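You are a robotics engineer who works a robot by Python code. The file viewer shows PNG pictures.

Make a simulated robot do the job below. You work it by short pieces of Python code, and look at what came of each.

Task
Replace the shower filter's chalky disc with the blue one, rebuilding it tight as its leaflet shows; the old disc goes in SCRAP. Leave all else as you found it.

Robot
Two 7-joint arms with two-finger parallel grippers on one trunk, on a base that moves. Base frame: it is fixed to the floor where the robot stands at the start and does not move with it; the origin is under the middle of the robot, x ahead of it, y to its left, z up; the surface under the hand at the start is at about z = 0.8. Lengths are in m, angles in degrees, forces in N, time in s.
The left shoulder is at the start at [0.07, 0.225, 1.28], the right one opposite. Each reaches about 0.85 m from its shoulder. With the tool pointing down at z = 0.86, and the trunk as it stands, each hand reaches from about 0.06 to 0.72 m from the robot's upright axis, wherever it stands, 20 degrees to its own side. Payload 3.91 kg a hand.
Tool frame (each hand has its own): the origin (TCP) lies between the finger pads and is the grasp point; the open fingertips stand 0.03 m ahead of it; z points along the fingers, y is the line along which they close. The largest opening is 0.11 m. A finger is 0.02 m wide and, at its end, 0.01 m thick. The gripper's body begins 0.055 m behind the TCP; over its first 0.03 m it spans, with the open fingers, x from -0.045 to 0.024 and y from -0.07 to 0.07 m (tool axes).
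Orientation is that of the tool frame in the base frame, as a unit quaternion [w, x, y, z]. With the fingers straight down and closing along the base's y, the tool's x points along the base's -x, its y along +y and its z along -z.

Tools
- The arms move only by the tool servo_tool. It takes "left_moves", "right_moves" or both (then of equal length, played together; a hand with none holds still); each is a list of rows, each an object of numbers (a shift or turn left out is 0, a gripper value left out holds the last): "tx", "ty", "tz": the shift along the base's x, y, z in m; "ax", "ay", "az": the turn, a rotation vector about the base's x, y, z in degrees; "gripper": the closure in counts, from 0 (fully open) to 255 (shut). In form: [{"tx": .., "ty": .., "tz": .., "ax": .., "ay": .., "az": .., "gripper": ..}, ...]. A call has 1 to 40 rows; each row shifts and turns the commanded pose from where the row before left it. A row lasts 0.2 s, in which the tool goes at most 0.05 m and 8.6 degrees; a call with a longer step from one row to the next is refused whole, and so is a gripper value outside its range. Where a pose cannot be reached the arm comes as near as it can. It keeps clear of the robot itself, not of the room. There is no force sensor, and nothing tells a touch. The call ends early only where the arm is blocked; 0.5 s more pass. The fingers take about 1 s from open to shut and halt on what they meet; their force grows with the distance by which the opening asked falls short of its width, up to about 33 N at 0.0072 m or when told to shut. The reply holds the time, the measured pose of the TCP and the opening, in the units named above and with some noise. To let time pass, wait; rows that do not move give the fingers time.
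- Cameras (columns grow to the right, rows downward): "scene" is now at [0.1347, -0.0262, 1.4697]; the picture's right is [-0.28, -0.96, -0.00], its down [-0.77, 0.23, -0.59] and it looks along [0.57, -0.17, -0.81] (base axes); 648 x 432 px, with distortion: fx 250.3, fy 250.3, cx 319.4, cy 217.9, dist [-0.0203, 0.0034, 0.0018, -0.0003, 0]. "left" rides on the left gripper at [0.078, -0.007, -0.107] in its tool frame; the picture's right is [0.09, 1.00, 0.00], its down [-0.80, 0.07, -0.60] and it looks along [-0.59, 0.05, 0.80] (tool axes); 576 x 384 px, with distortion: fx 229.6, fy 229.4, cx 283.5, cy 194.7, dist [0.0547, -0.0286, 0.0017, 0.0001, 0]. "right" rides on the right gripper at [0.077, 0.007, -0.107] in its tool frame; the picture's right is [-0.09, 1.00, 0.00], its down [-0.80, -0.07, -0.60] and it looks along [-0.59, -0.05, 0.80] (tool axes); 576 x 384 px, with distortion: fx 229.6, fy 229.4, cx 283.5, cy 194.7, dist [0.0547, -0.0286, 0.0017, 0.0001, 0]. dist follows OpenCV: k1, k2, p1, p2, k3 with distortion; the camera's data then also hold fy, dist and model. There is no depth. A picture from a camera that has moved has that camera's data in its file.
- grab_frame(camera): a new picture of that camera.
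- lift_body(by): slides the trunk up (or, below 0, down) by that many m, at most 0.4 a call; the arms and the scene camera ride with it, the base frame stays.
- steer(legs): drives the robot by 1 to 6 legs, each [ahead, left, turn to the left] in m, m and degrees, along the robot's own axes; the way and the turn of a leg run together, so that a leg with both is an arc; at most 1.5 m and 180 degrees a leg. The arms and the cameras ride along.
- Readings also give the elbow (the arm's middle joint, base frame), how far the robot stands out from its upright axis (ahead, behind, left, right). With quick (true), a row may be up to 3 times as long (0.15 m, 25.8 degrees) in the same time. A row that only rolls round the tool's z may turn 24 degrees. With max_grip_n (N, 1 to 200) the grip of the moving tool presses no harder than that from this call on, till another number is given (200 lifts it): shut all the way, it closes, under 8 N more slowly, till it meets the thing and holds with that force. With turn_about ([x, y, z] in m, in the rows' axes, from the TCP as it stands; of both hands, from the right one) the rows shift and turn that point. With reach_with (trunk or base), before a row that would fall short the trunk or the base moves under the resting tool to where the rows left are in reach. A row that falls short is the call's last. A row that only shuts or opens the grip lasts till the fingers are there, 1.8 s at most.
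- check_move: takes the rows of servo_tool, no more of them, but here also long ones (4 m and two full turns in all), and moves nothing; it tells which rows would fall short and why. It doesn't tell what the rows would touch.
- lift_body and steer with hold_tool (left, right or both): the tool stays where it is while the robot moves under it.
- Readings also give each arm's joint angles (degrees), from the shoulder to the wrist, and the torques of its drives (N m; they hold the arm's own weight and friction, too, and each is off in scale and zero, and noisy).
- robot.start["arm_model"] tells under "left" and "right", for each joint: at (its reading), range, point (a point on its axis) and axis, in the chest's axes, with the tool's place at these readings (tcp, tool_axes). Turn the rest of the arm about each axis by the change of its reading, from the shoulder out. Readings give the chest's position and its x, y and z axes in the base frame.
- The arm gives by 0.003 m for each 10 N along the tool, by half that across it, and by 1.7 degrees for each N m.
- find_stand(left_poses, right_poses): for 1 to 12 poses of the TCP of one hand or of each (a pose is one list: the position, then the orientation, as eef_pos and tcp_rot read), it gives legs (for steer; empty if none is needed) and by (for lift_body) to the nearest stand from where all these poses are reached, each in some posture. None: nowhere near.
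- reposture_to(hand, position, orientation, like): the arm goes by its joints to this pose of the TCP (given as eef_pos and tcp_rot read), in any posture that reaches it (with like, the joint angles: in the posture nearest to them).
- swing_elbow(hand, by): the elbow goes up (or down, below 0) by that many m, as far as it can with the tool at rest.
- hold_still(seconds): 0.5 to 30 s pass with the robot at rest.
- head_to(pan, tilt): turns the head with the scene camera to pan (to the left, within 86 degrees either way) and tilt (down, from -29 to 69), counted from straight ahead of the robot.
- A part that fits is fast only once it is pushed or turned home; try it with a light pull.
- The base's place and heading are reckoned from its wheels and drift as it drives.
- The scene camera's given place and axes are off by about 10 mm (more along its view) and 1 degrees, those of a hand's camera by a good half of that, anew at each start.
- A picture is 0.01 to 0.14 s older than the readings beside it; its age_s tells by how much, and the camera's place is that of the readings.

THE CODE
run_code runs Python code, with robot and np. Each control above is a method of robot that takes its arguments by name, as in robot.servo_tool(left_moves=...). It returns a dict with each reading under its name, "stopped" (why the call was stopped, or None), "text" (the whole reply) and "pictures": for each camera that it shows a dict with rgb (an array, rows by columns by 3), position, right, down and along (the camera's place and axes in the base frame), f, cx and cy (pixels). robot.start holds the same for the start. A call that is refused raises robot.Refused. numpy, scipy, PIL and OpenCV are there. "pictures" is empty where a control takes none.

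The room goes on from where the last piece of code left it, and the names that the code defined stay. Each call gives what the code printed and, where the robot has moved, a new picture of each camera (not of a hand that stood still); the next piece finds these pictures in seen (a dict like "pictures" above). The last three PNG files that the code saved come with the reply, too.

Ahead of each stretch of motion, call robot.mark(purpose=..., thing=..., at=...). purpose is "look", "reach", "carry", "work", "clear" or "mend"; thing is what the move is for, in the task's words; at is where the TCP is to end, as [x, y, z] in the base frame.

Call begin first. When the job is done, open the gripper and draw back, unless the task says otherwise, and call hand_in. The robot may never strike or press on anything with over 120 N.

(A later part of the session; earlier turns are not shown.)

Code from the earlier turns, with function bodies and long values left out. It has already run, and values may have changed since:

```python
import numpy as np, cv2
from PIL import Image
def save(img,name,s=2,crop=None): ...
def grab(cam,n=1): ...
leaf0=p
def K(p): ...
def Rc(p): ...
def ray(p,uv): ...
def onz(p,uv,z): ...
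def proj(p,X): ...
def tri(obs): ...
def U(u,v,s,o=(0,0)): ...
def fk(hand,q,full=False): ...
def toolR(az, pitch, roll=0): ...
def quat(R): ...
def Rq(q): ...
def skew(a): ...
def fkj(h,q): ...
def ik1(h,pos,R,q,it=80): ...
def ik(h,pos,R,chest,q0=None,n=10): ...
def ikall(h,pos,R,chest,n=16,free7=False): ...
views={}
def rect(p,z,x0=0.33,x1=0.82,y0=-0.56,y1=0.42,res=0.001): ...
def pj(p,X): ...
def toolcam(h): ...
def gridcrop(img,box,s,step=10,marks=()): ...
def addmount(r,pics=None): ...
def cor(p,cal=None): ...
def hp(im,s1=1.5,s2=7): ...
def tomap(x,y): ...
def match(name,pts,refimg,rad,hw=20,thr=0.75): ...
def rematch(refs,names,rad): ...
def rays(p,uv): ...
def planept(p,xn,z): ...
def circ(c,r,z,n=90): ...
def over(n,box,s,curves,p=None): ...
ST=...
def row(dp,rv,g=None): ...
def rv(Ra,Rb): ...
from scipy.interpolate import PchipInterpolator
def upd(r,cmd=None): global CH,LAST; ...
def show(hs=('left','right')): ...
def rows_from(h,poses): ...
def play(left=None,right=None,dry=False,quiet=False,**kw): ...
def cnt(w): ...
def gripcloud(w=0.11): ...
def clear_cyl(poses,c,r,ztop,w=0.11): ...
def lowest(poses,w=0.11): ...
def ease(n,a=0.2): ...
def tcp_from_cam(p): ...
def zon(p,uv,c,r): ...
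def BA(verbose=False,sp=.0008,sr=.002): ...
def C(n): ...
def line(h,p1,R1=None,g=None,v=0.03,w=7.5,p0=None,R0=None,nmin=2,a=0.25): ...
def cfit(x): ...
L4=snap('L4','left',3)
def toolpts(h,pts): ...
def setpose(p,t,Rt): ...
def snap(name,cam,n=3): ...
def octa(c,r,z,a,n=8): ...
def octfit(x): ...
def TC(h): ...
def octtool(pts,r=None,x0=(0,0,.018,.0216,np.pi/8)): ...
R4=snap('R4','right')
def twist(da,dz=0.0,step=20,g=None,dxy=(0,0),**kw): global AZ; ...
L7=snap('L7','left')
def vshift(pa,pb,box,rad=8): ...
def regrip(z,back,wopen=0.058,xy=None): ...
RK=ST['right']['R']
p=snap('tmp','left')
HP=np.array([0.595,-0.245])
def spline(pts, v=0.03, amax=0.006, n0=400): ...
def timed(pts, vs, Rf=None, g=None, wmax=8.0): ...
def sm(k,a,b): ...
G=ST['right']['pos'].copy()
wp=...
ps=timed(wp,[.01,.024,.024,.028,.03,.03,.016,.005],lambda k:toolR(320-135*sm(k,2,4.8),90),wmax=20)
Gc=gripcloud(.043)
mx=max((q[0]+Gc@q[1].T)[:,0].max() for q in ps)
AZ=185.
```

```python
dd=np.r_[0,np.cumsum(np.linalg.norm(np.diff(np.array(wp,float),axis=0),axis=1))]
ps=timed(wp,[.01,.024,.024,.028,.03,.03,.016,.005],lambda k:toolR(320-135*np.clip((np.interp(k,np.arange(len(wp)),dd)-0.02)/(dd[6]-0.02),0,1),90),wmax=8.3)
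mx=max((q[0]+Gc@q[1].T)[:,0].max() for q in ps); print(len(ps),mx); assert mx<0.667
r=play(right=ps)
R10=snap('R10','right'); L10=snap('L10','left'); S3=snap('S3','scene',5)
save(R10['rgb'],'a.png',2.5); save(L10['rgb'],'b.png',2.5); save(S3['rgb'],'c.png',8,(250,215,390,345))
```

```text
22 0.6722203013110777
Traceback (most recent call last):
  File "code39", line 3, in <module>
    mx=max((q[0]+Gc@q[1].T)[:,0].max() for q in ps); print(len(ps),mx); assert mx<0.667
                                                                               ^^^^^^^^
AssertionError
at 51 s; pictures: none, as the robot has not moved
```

```python
def clear_shelf(poses,w=.06):
    Gc=gripcloud(w); out=[]
    for q in poses:
        X=q[0]+Gc@q[1].T; xe=0.675+0.038*(X[:,1]+.51)
        dx=xe-X[:,0]; dz=np.maximum(1.135-X[:,2],X[:,2]-1.17)
        d1=np.where((dx>0)&(dz>0),np.hypot(dx,dz),np.maximum(dx,dz))
        d2=np.where(X[:,2]>1.16,xe+0.015+(X[:,2]-1.17)*.22-X[:,0],1)
        out.append(np.minimum(d1,d2).min())
    return np.array(out)
HP=np.array([0.585,-0.235])
wp=[G,[*G[:2],1.06],[*G[:2],1.14],[G[0]+.004,G[1]+.035,1.155],[HP[0]-.018,HP[1]-.025,1.125],[*HP,1.05],[*HP,0.985],[*HP,0.9635]]
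dd=np.r_[0,np.cumsum(np.linalg.norm(np.diff(np.array(wp,float),axis=0),axis=1))]
ps=timed(wp,[.01,.024,.024,.028,.03,.03,.016,.005],lambda k:toolR(320-135*np.clip((np.interp(k,np.arange(len(wp)),dd)-0.005)/(dd[5]+.02),0,1),90),wmax=8.3)
c=clear_shelf(ps,.043); print(len(ps),c.round(3)); assert c.min()>0.022
robot.mark(purpose="carry",thing="filter's housing",at=[HP[0],HP[1],0.964])
r=play(right=ps)
R10=snap('R10','right'); L10=snap('L10','left'); S3=snap('S3','scene',5)
save(R10['rgb'],'a.png',2.5); save(L10['rgb'],'b.png',2.5); save(S3['rgb'],'c.png',8,(250,215,390,345))
```

```text
23 [0.039 0.044 0.051 0.06  0.069 0.069 0.074 0.08  0.076 0.069 0.06  0.052 0.044 0.038 0.034 0.033 0.035 0.044 0.049 0.05  0.05  0.05  0.05 ]
right t 56.7 pos [ 0.5855 -0.236   0.9651] err mm [ 0.5 -1.   1.6] rot err [ 0.   -0.   -0.07] w 0.0 
    q [  97.   -8. -119.   53.  -70.   23.  148.] tau [19.89  0.23  4.97 -2.76  0.04 -0.02 -0.06]
at 57 s; pictures: scene, right, a.png, b.png, c.png
```

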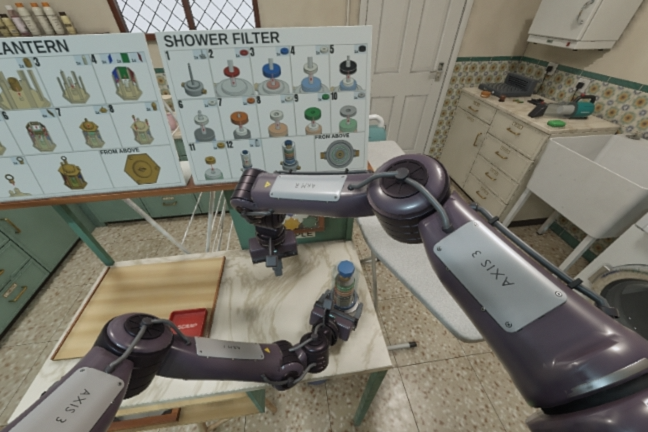

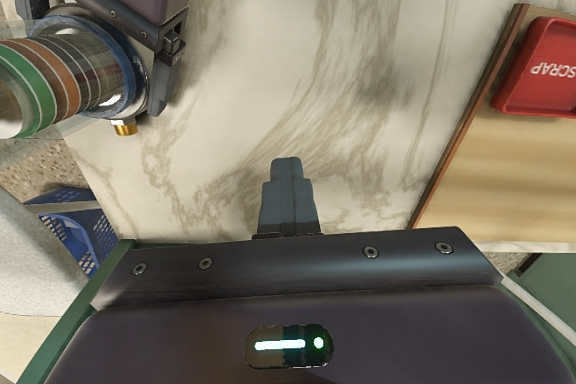

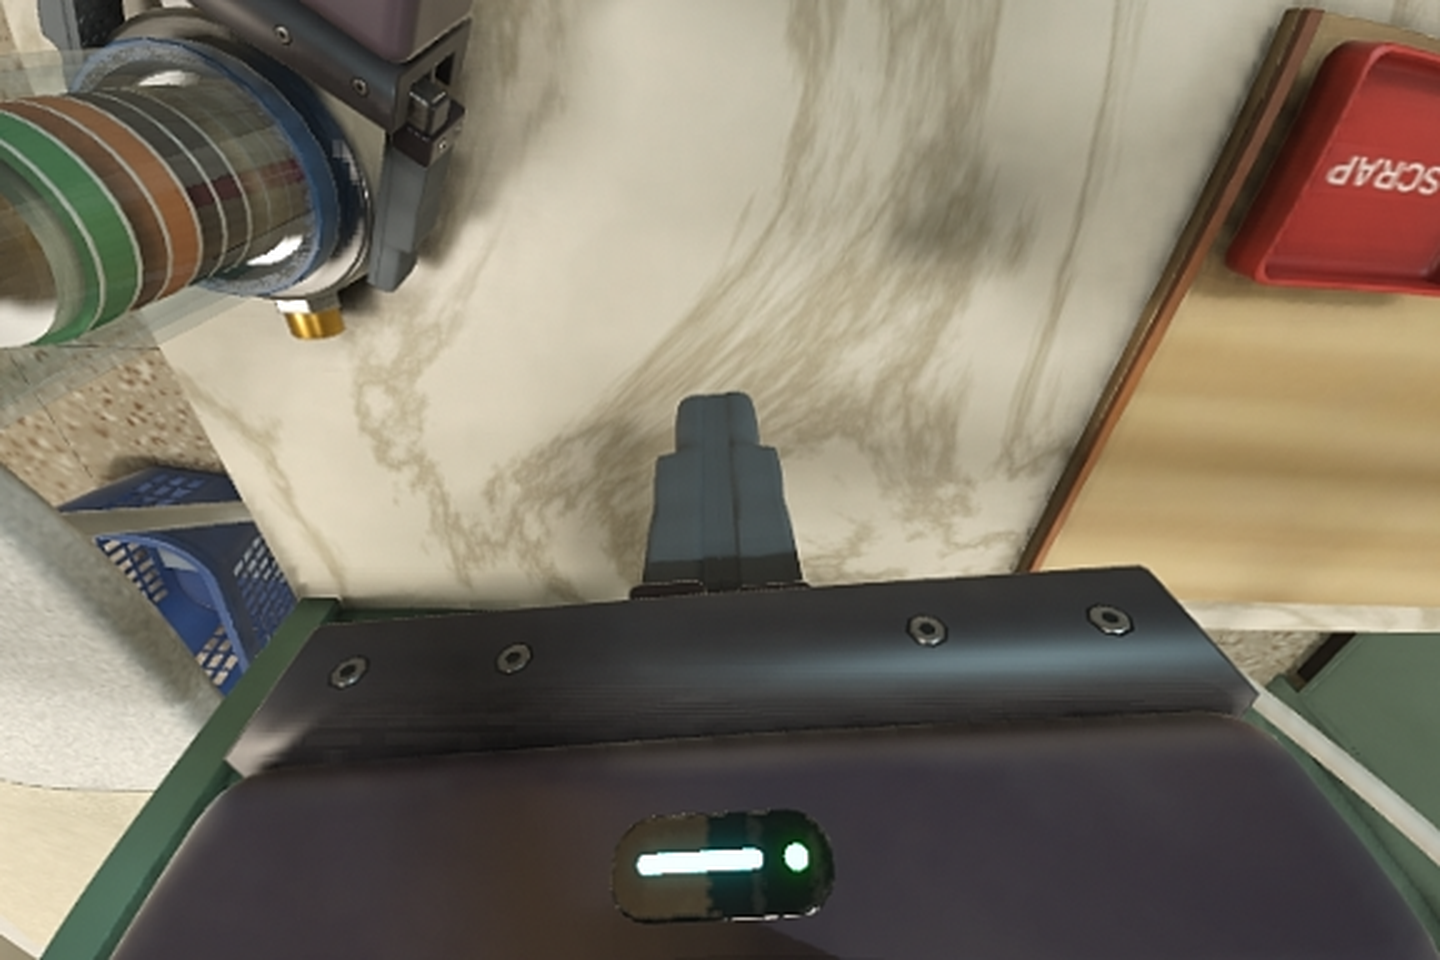

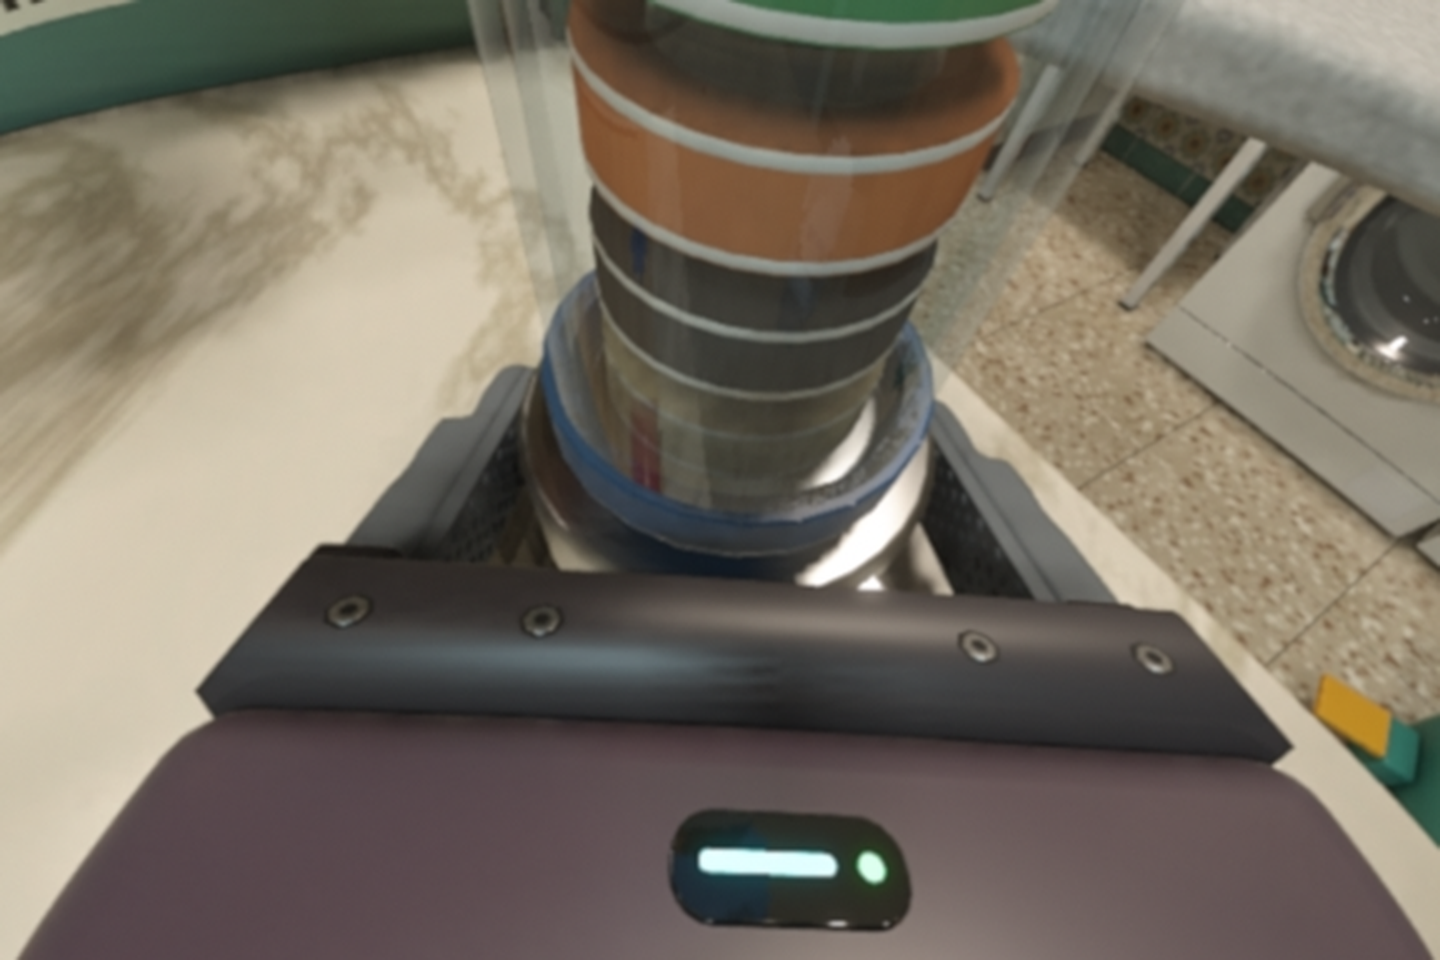

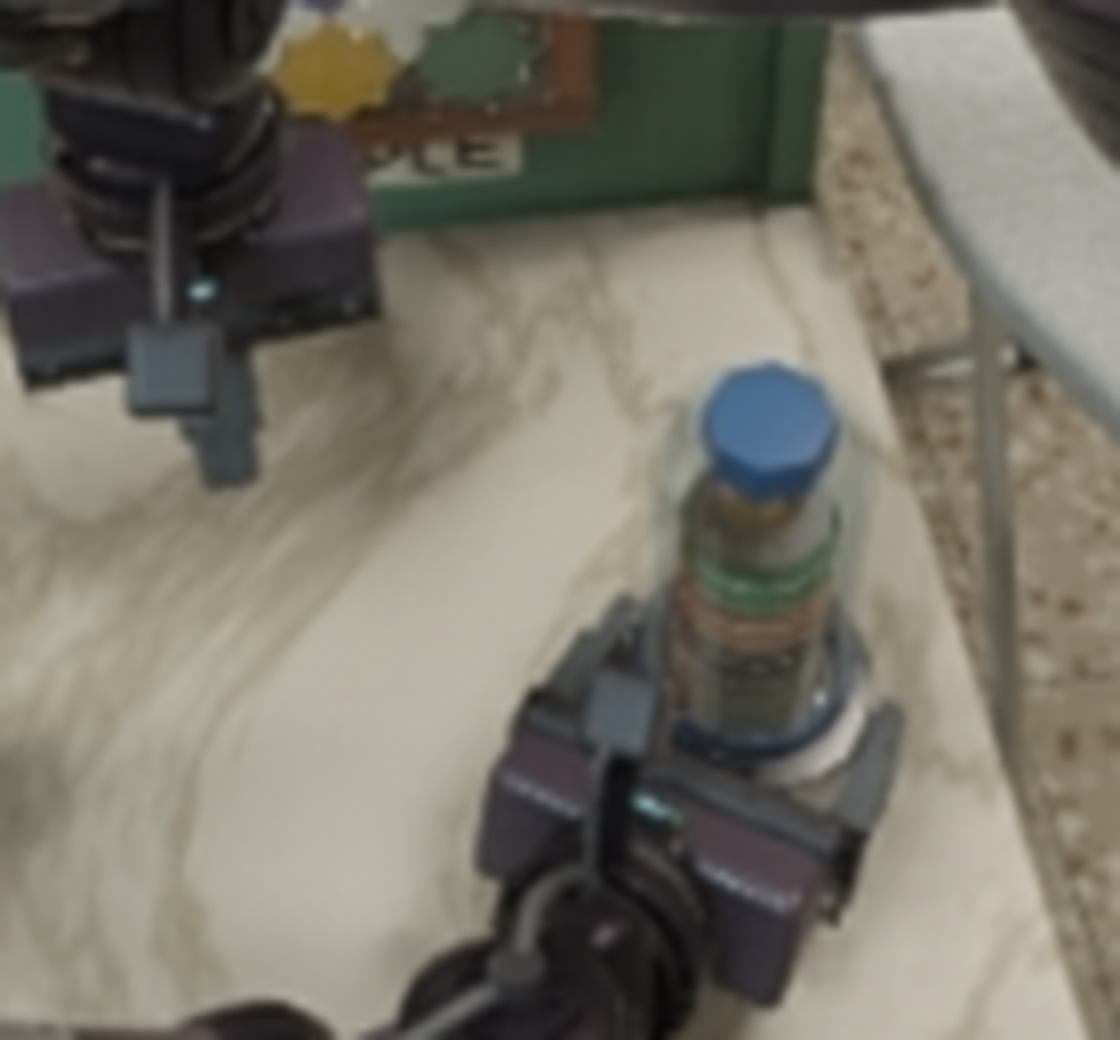

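```python
show(['left'])
print(vshift(L4,L10,(262,205,305,222),14),vshift(L4,L10,(270,125,330,165)),vshift(L4,L10,(20,60,150,140)))
Image.fromarray(np.hstack([gridcrop(q['rgb'],(200,90,390,250),4) for q in (L7,L10)])).save('a.png')
AX=np.array([0.5365,-0.4097])
Image.fromarray(np.hstack([over('S3',(330,255,362,285),22,[octa(AX,.0216,0.983,a)]) for a in (-2,28)])).save('b.png')
save(R10['rgb'],'c.png',6,(0,0,200,170))
print(r['text'])
```

```text
left t 56.7 pos [ 0.526  -0.4015  0.8263] err mm [ 1.6  0.3 -0.1] rot err [ 0.18 -0.54 -0.52] w 0.0947 
    q [  59.    6. -127.   75.   33.  -39.  -99.] tau [15.86 -0.68  6.28  1.93  2.22 -0.41  0.21]
(np.float64(-1.17), np.float64(7.17), 0.76) (np.float64(0.17), np.float64(-0.5), 0.99) (np.float64(-0.5), np.float64(0.0), 0.94)
time_s: 56.7
left_eef_pos: [0.526, -0.4015, 0.8263]
left_tcp_rot: [0.166, 0.792, -0.256, 0.529]
left_grip_width: 0.0947
left_joint angles: [59.1, 6.5, -126.7, 74.9, 33.1, -39.2, -99.2]
left_joint torques: [15.86, -0.68, 6.28, 1.93, 2.22, -0.41, 0.21]
left_elbow: [0.3415, -0.0262, 1.1162]
right_eef_pos: [0.5855, -0.236, 0.9651]
right_tcp_rot: [0.0, -0.043, 0.999, 0.0]
right_grip_width: 0.0
right_joint angles: [97.3, -7.9, -118.6, 53.0, -69.8, 23.2, 148.3]
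right_joint torques: [19.89, 0.23, 4.97, -2.76, 0.04, -0.02, -0.06]
right_elbow: [0.3836, -0.4332, 1.309]
right joints allow a turn about the tool's z of: [30.0, -340.0]
trunk travel left (down, up): [-0.775, 0.165]
robot x, y, heading: [0.0165, -0.2689, -0.0]
stands out: [0.616, 0.265, 0.32, 0.287]
chest position: [0.0256, -0.2699, 1.2795]
chest axes: [[1.0, -0.0014, -0.0046], [0.0014, 1.0, 0.0003], [0.0046, -0.0003, 1.0]]
head pan, tilt: [-10.0, 42.1]
at 57 s; pictures: a.png, b.png, c.png
```

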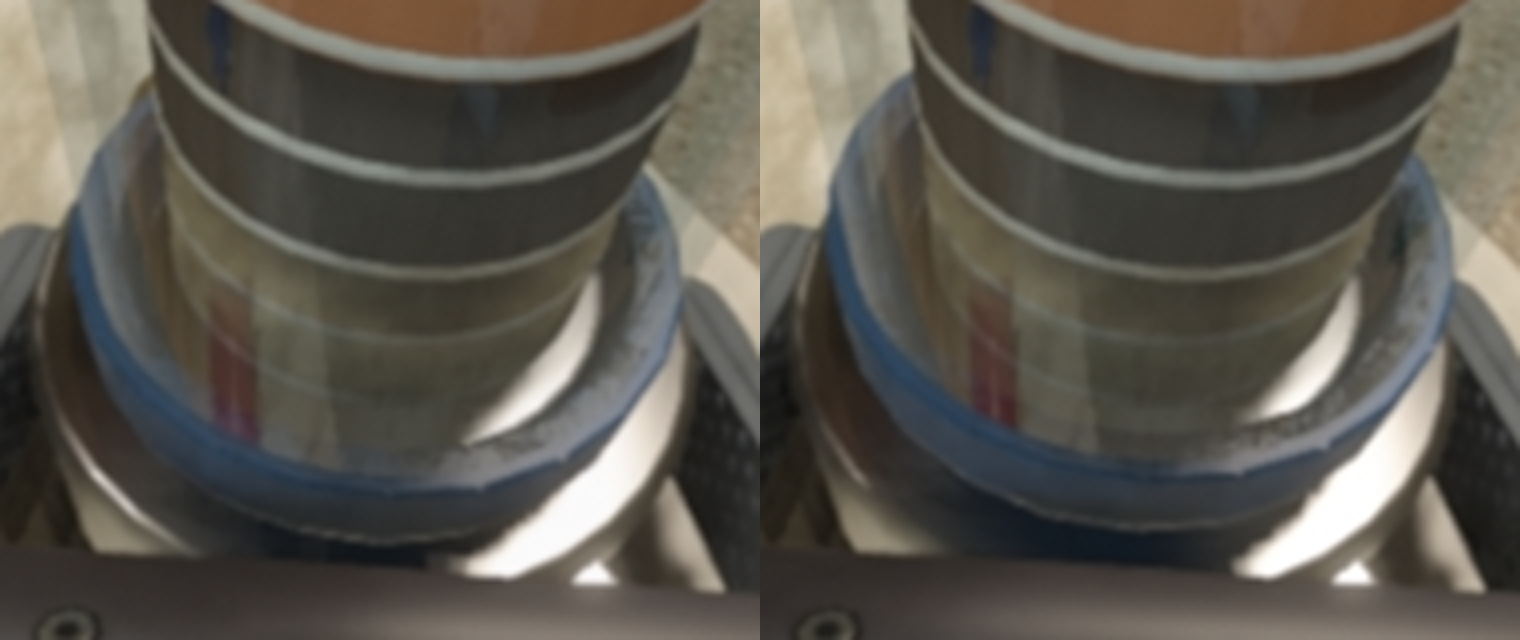

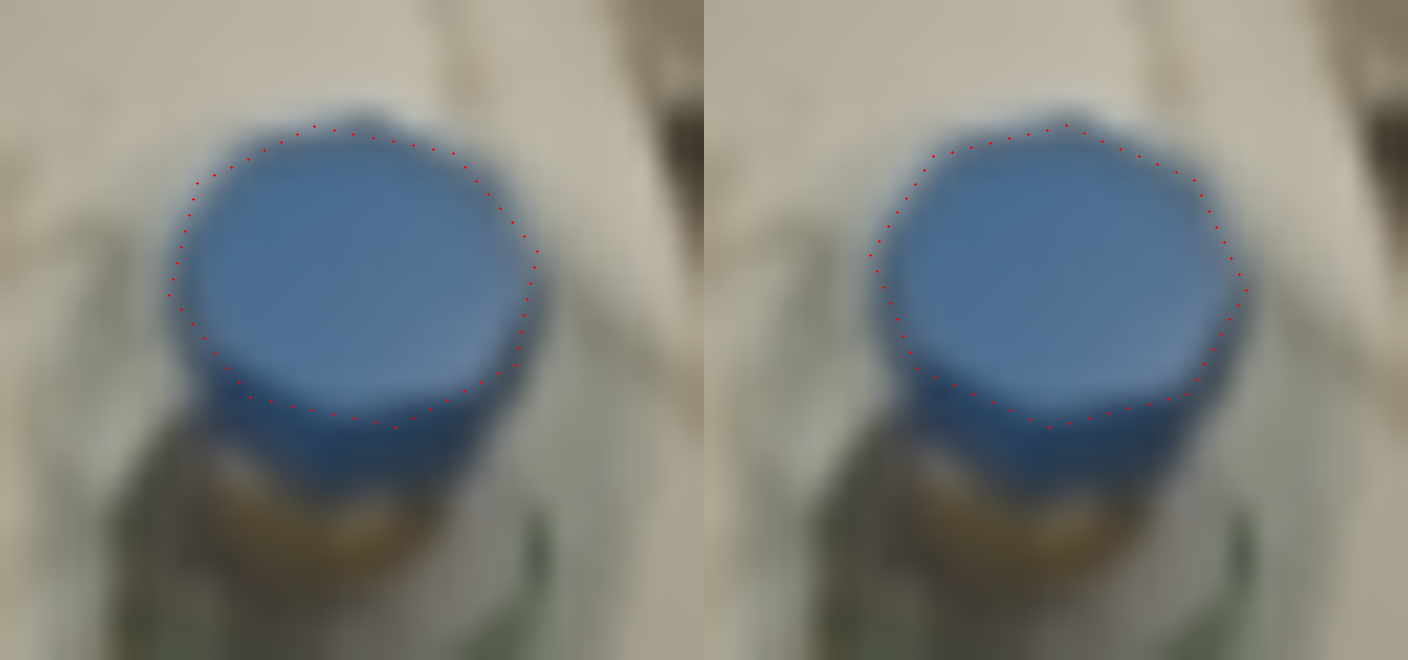

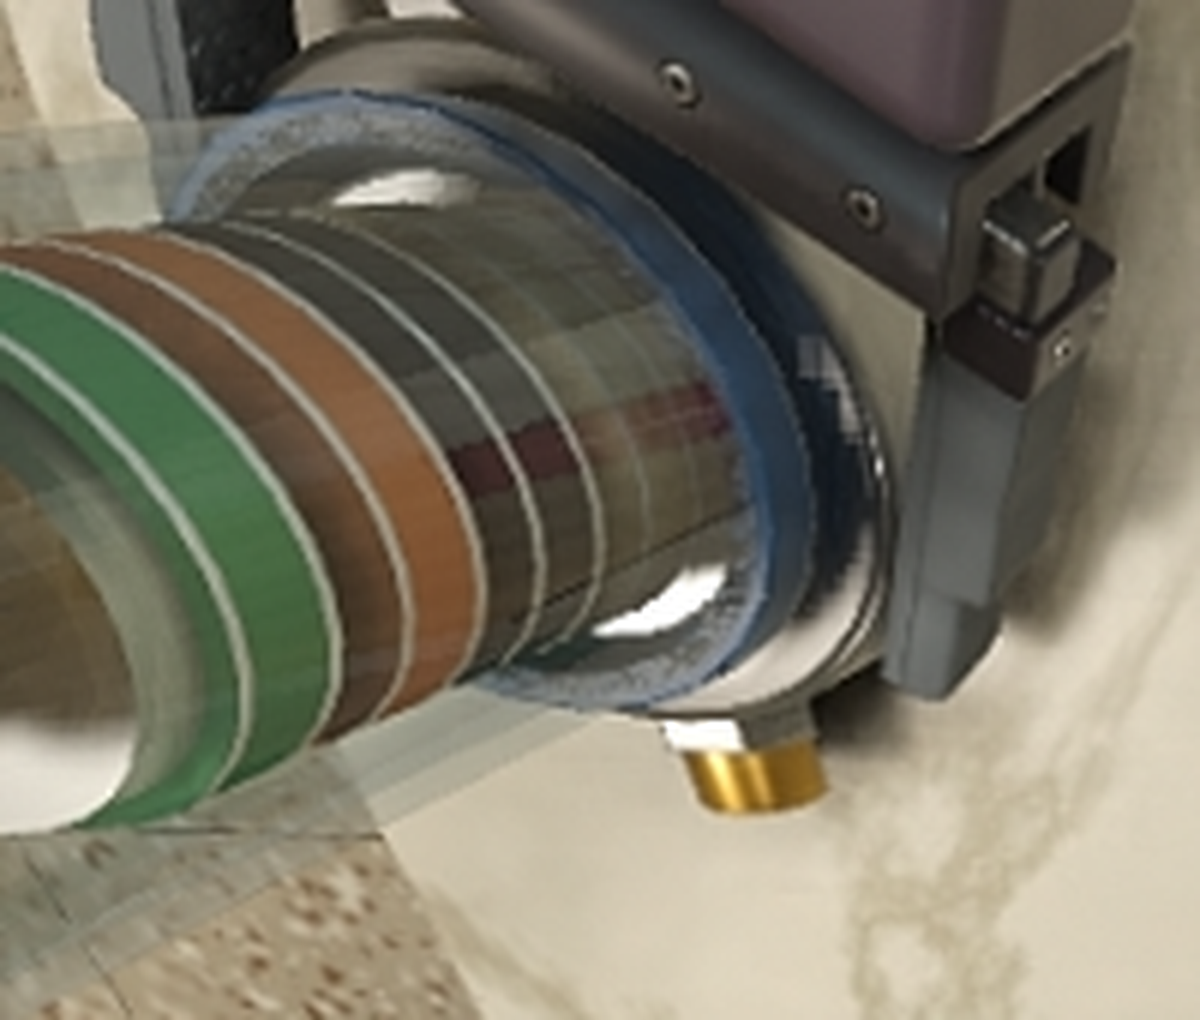

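```python
G=np.array([0.5357,-0.4090,0.9982]); AZ=185.
robot.mark(purpose="mend",thing="grip the housing's knob again",at=G.tolist())
p0=ST['right']['pos']
wp=[p0,[0.575,-0.275,1.025],[0.548,-0.37,1.05],[G[0],G[1],1.035],G]
ps=timed(wp,[.018,.035,.03,.016,.007],lambda k:toolR(185,90),g=cnt(.062))
print(clear_cyl(ps[:-4],AX,.037,.984,.062).round(3),clear_shelf(ps).min())
r=play(right=ps)
R11=snap('R11','right')
Image.fromarray(np.hstack([gridcrop(q['rgb'],(220,40,360,220),5) for q in (R4,R11)])).save('a.png')
```

```text
[0.082 0.078 0.064 0.041 0.032 0.036 0.034 0.026] 0.05149770737878934
right t 59.4 pos [ 0.5343 -0.4099  0.997 ] err mm [-1.4 -0.9 -1.2] rot err [ 0.   -0.11 -0.19] w 0.0618 
    q [ 109.   27. -120.   92.  -68.   15.  149.] tau [15.25 -1.89  6.13 -1.94  0.42 -0.05 -0.04]
at 59 s; pictures: scene, right, a.png
```

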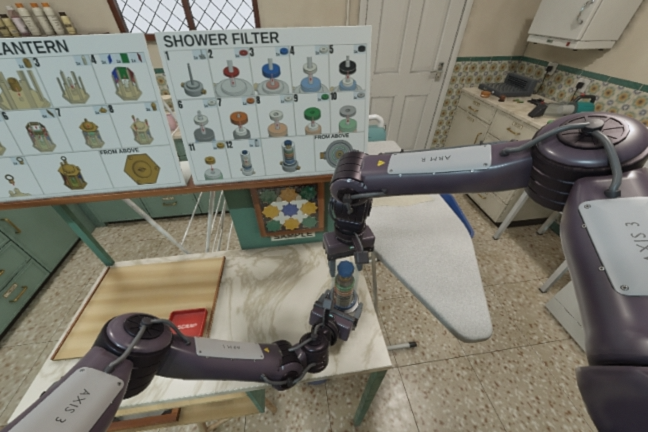

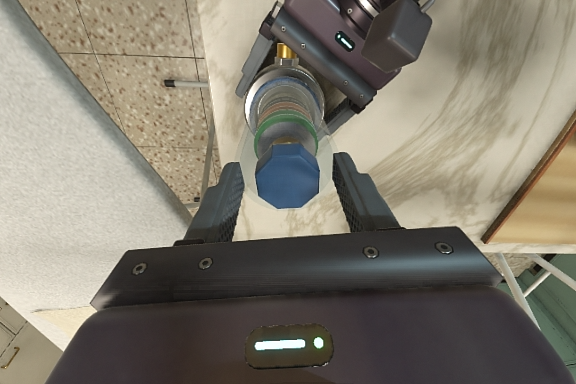

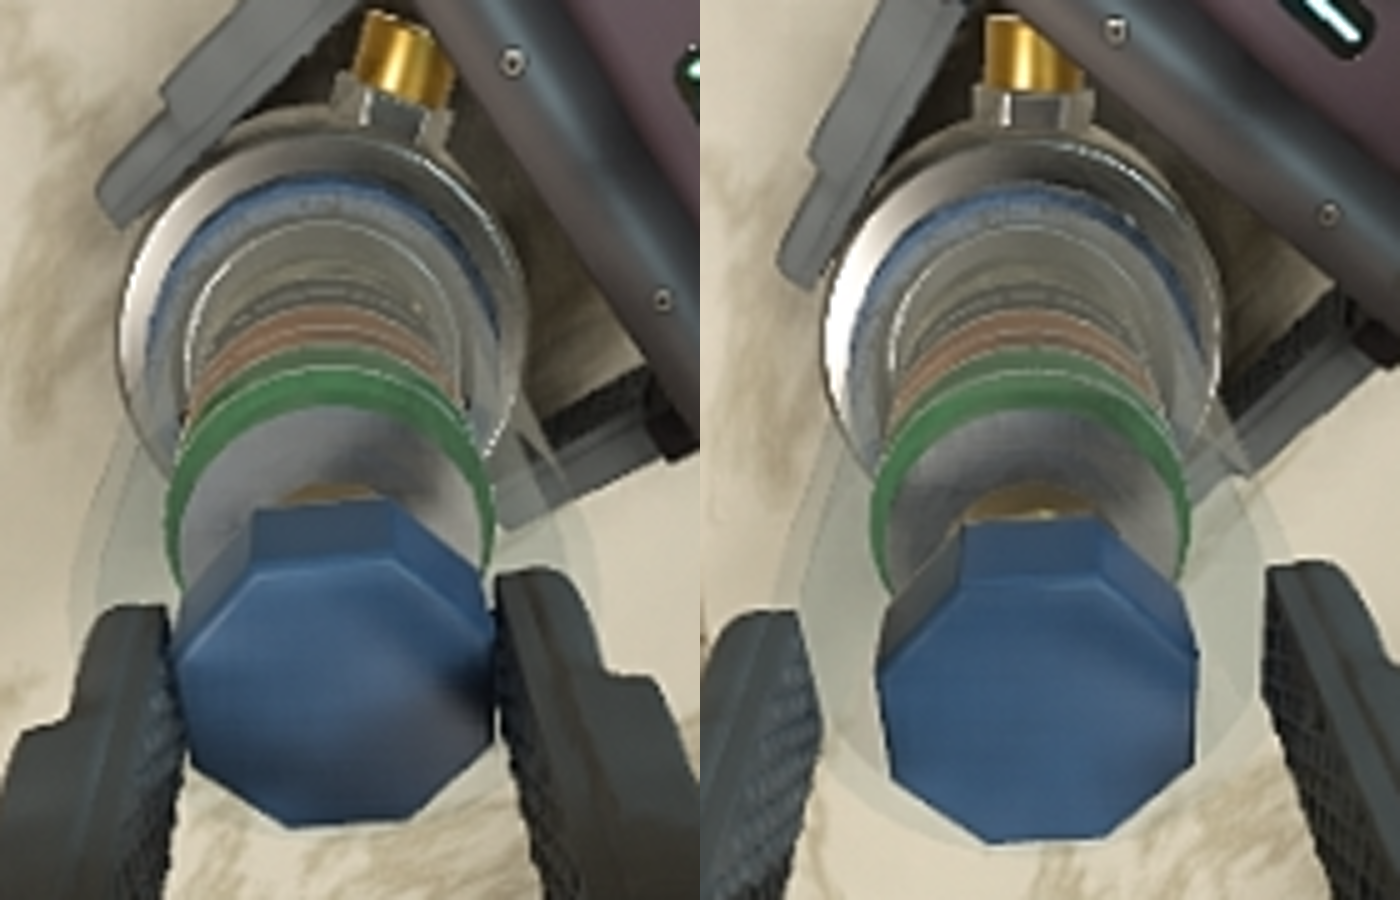

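```python
k11=[U(*q,5,(220,40)) for q in [(262,590),(402,583),(497,660),(494,765),(406,836),(285,842),(190,778),(178,680)]]
x,sd=octtool(k11,.0216); print(x,np.degrees(x[4]),sd,toolpts('right',[x[:3]]))
G=ST['right']['pos']+ST['right']['mR']@np.array([x[0],x[1],0]); print(G); assert np.linalg.norm(x[:2])<0.004
RK=toolR(AZ,90)
r=play(right=[(G,RK),(G,RK,255)])
r=play(right=twist(30,0.002)+[(G+[0,0,.005],toolR(215,90)),(G+[0,0,.009],toolR(215,90))])
p=snap('tmp','left'); R12=snap('R12','right')
Image.fromarray(np.hstack([gridcrop(q['rgb'],(200,70,390,250),4) for q in (L10,p)])).save('a.png')
```

```text
[-0.0035 -0.0001  0.0169  0.0216  0.4332] 24.81806631792881 0.4544760978684208 [[ 0.5379 -0.4097  0.9801]]
[ 0.5392 -0.4088  0.9982]
right t 60.7 pos [ 0.5378 -0.4093  0.998 ] err mm [-1.4 -0.5 -0.2] rot err [-0.11 -0.12 -0.19] w 0.0424 
    q [ 108.   27. -120.   92.  -69.   16.  148.] tau [15.13 -1.6   5.7  -1.2   0.25  0.13 -0.05]
right t 62.0 pos [ 0.5375 -0.4098  1.006 ] err mm [-1.7 -1.  -1.2] rot err [-0.03  0.11 -0.09] w 0.0424 
    q [ 112.   26. -123.   93.  -66.   19.  120.] tau [17.71 -1.65  6.72 -2.97 -0.02  0.07 -0.1 ]
at 62 s; pictures: scene, right, a.png
```

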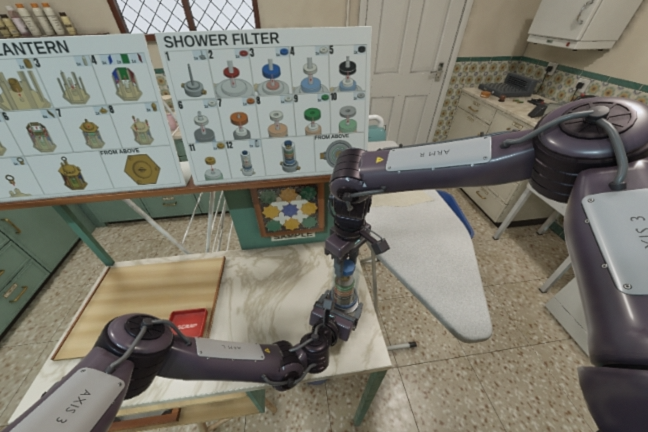

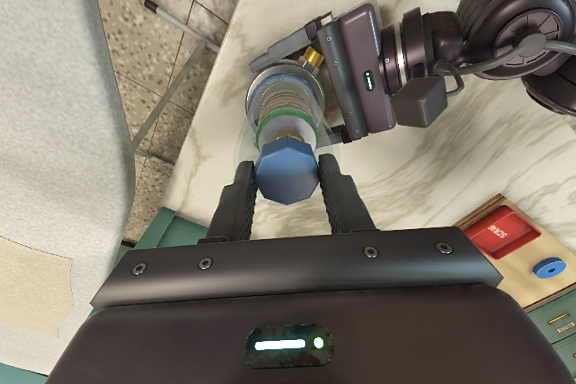

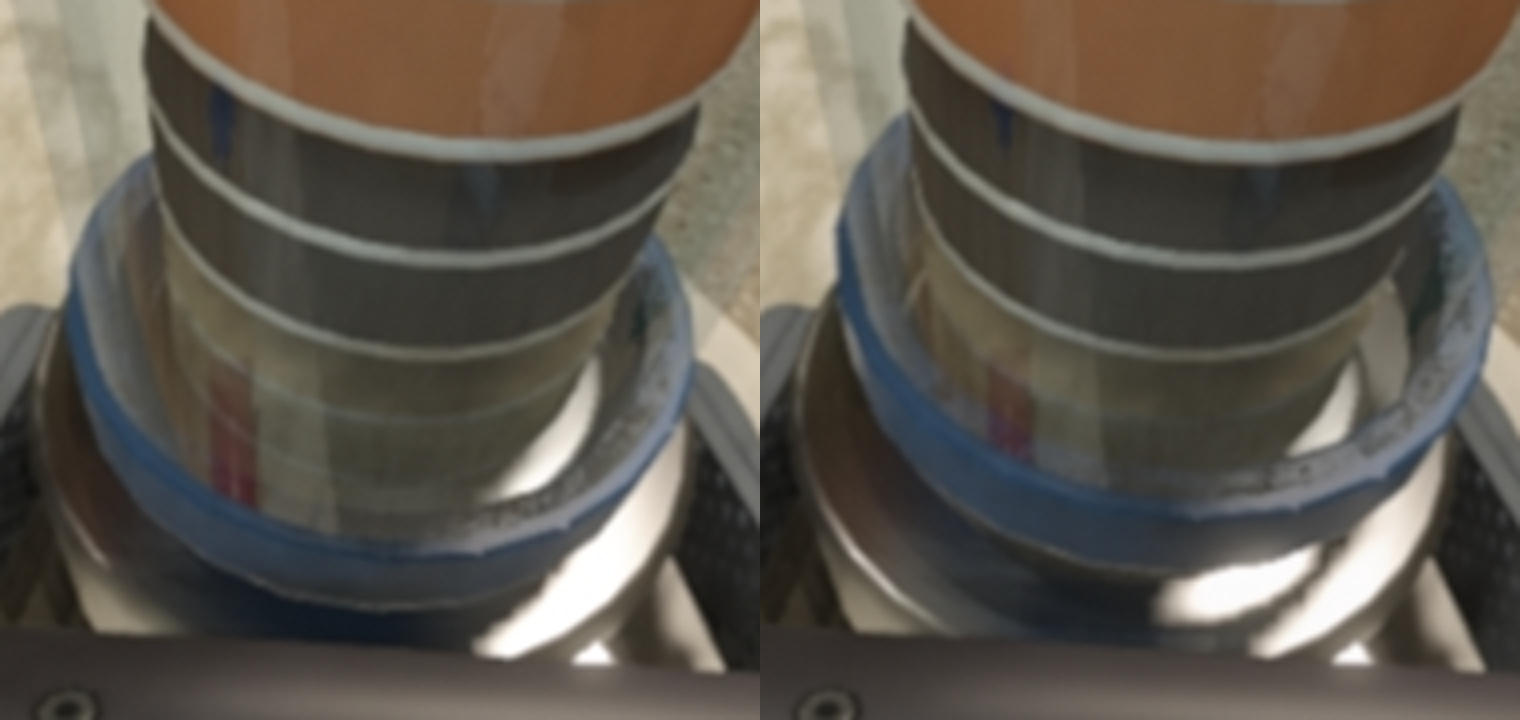

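```python
G=ST['right']['pos'].copy(); RK=ST['right']['R']
r=play(right=[(G+[0,0,.003*k],RK) for k in (1,2,3.3)])
p2=snap('tmp','left'); R13=snap('R13','right')
Image.fromarray(np.hstack([gridcrop(q['rgb'],(190,50,400,250),4) for q in (p,p2)])).save('a.png')
Image.fromarray(np.hstack([gridcrop(q['rgb'],(220,40,360,220),4) for q in (R11,R12,R13)])).save('b.png')
```

```text
right t 63.5 pos [ 0.5381 -0.4085  1.018 ] err mm [-1.1  0.3  0.9] rot err [-0.03  0.11 -0.2 ] w 0.0424 
    q [ 113.   26. -123.   93.  -67.   20.  120.] tau [17.64 -1.58  7.02 -2.83  0.06  0.08 -0.12]
at 64 s; pictures: scene, right, a.png, b.png
```

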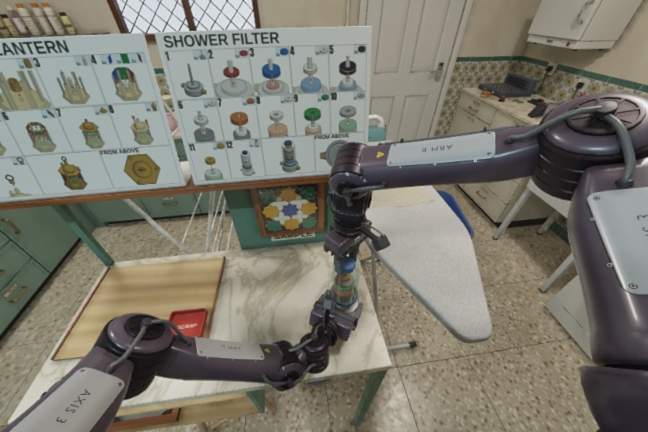

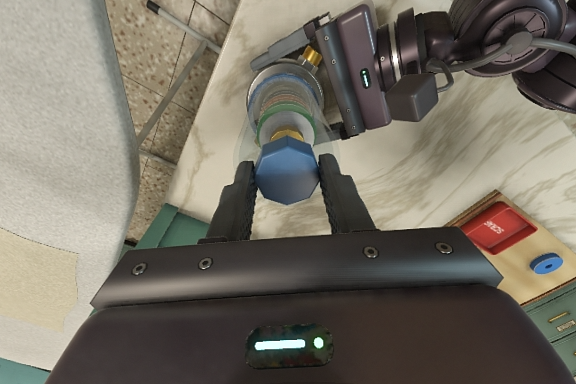

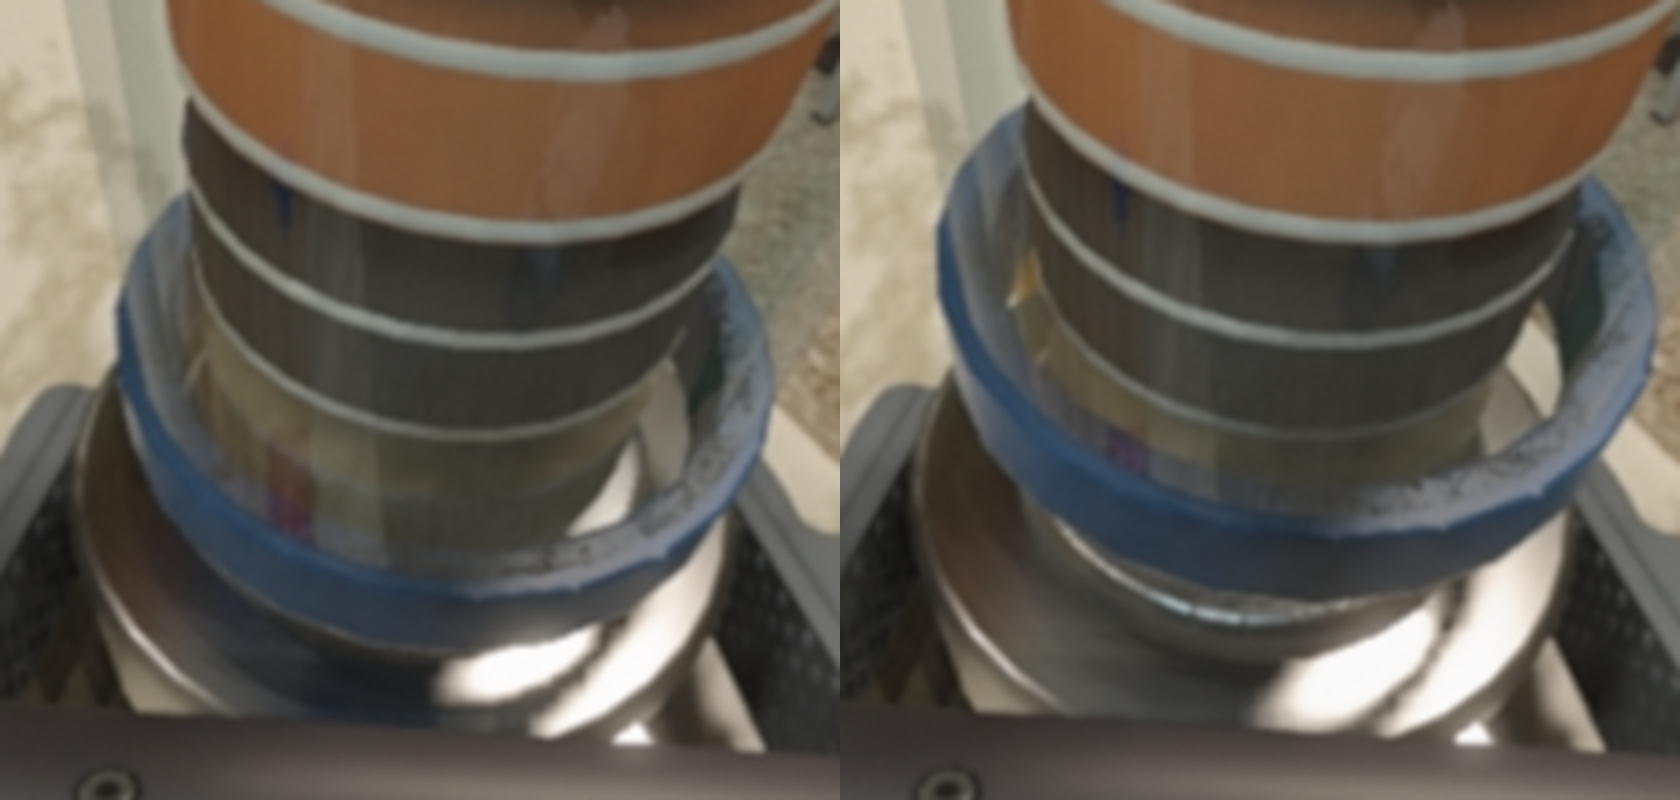

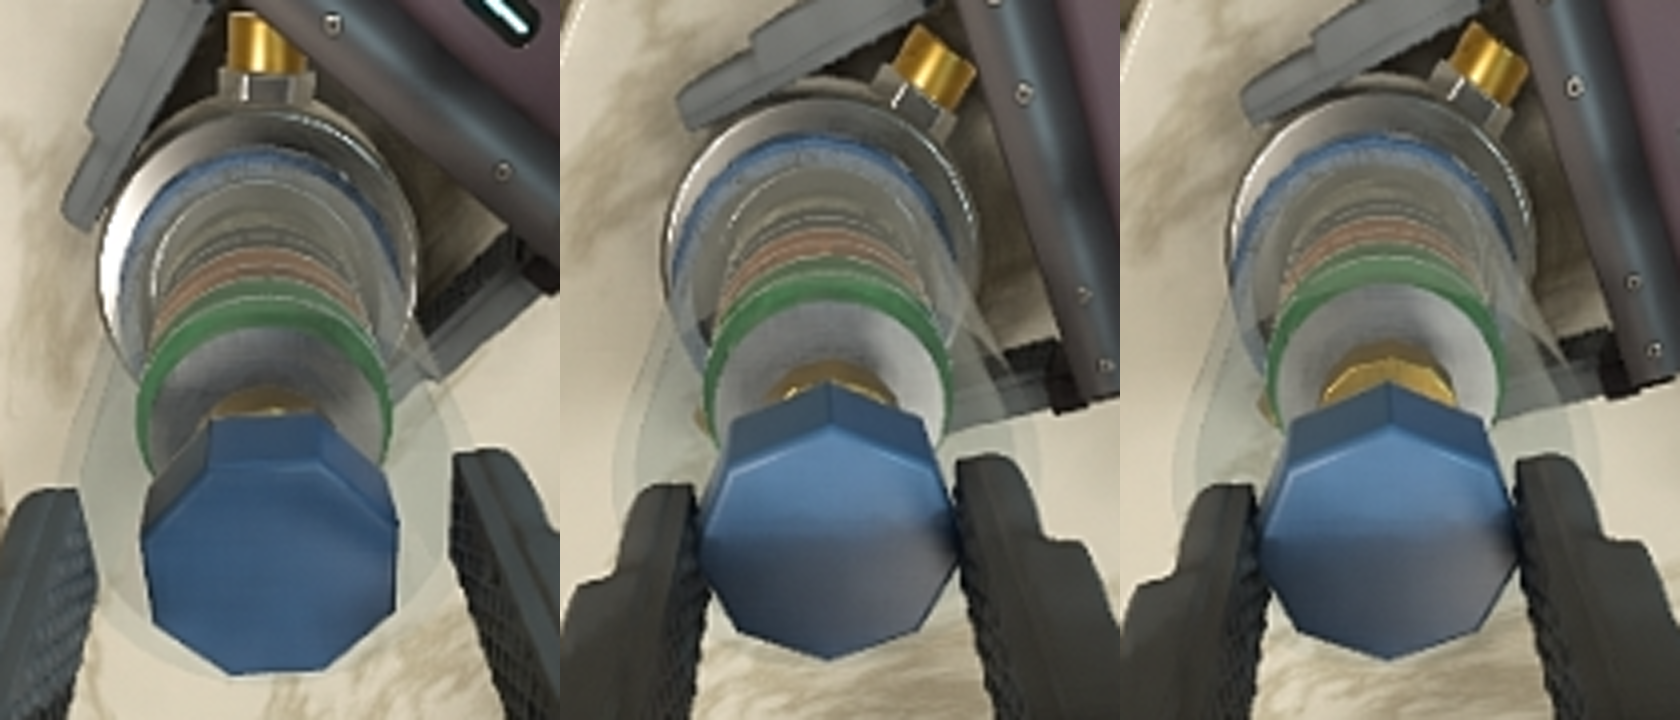

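```python
G=ST['right']['pos'].copy()
robot.mark(purpose="carry",thing="filter's housing",at=[HP[0],HP[1],0.964])
r=play(right=[(G+[0,0,.001*k],RK) for k in (4,10,17,24,30)])
p2=snap('tmp','left'); R14=snap('R14','right')
ok=ST['right']['w']>0.04 and abs(ST['right']['m'][2]-ST['right']['pos'][2])<0.002 and ST['right']['tau'][0]<19.5
print(ok)
if ok:
    r=play(right=timed([ST['right']['pos'],[*G[:2],1.10],[*G[:2],1.15]],[.008,.018,.012],lambda k:RK))
    R15=snap('R15','right'); L15=snap('L15','left')
    save(L15['rgb'],'b.png',2.5); save(R15['rgb'],'c.png',5,(190,20,390,240))
Image.fromarray(np.hstack([gridcrop(q['rgb'],(150,0,450,250),4) for q in (p2,)])).save('a.png')
```

```text
right t 64.9 pos [ 0.538 -0.409  1.048] err mm [-1.2 -0.2  0.9] rot err [-0.03  0.11 -0.2 ] w 0.0424 
    q [ 116.   26. -121.   93.  -70.   22.  119.] tau [18.24 -1.13  6.99 -2.97  0.01  0.12 -0.15]
True
right t 66.9 pos [ 0.537  -0.4078  1.1481] err mm [-2.2  1.  -1.9] rot err [-0.03  0.11 -0.2 ] w 0.0424 
    q [ 130.   24. -124.   92.  -74.   36.  117.] tau [16.3  -1.49  6.39 -4.89  0.04 -0.06 -0.11]
at 67 s; pictures: scene, right, b.png, c.png, a.png
```

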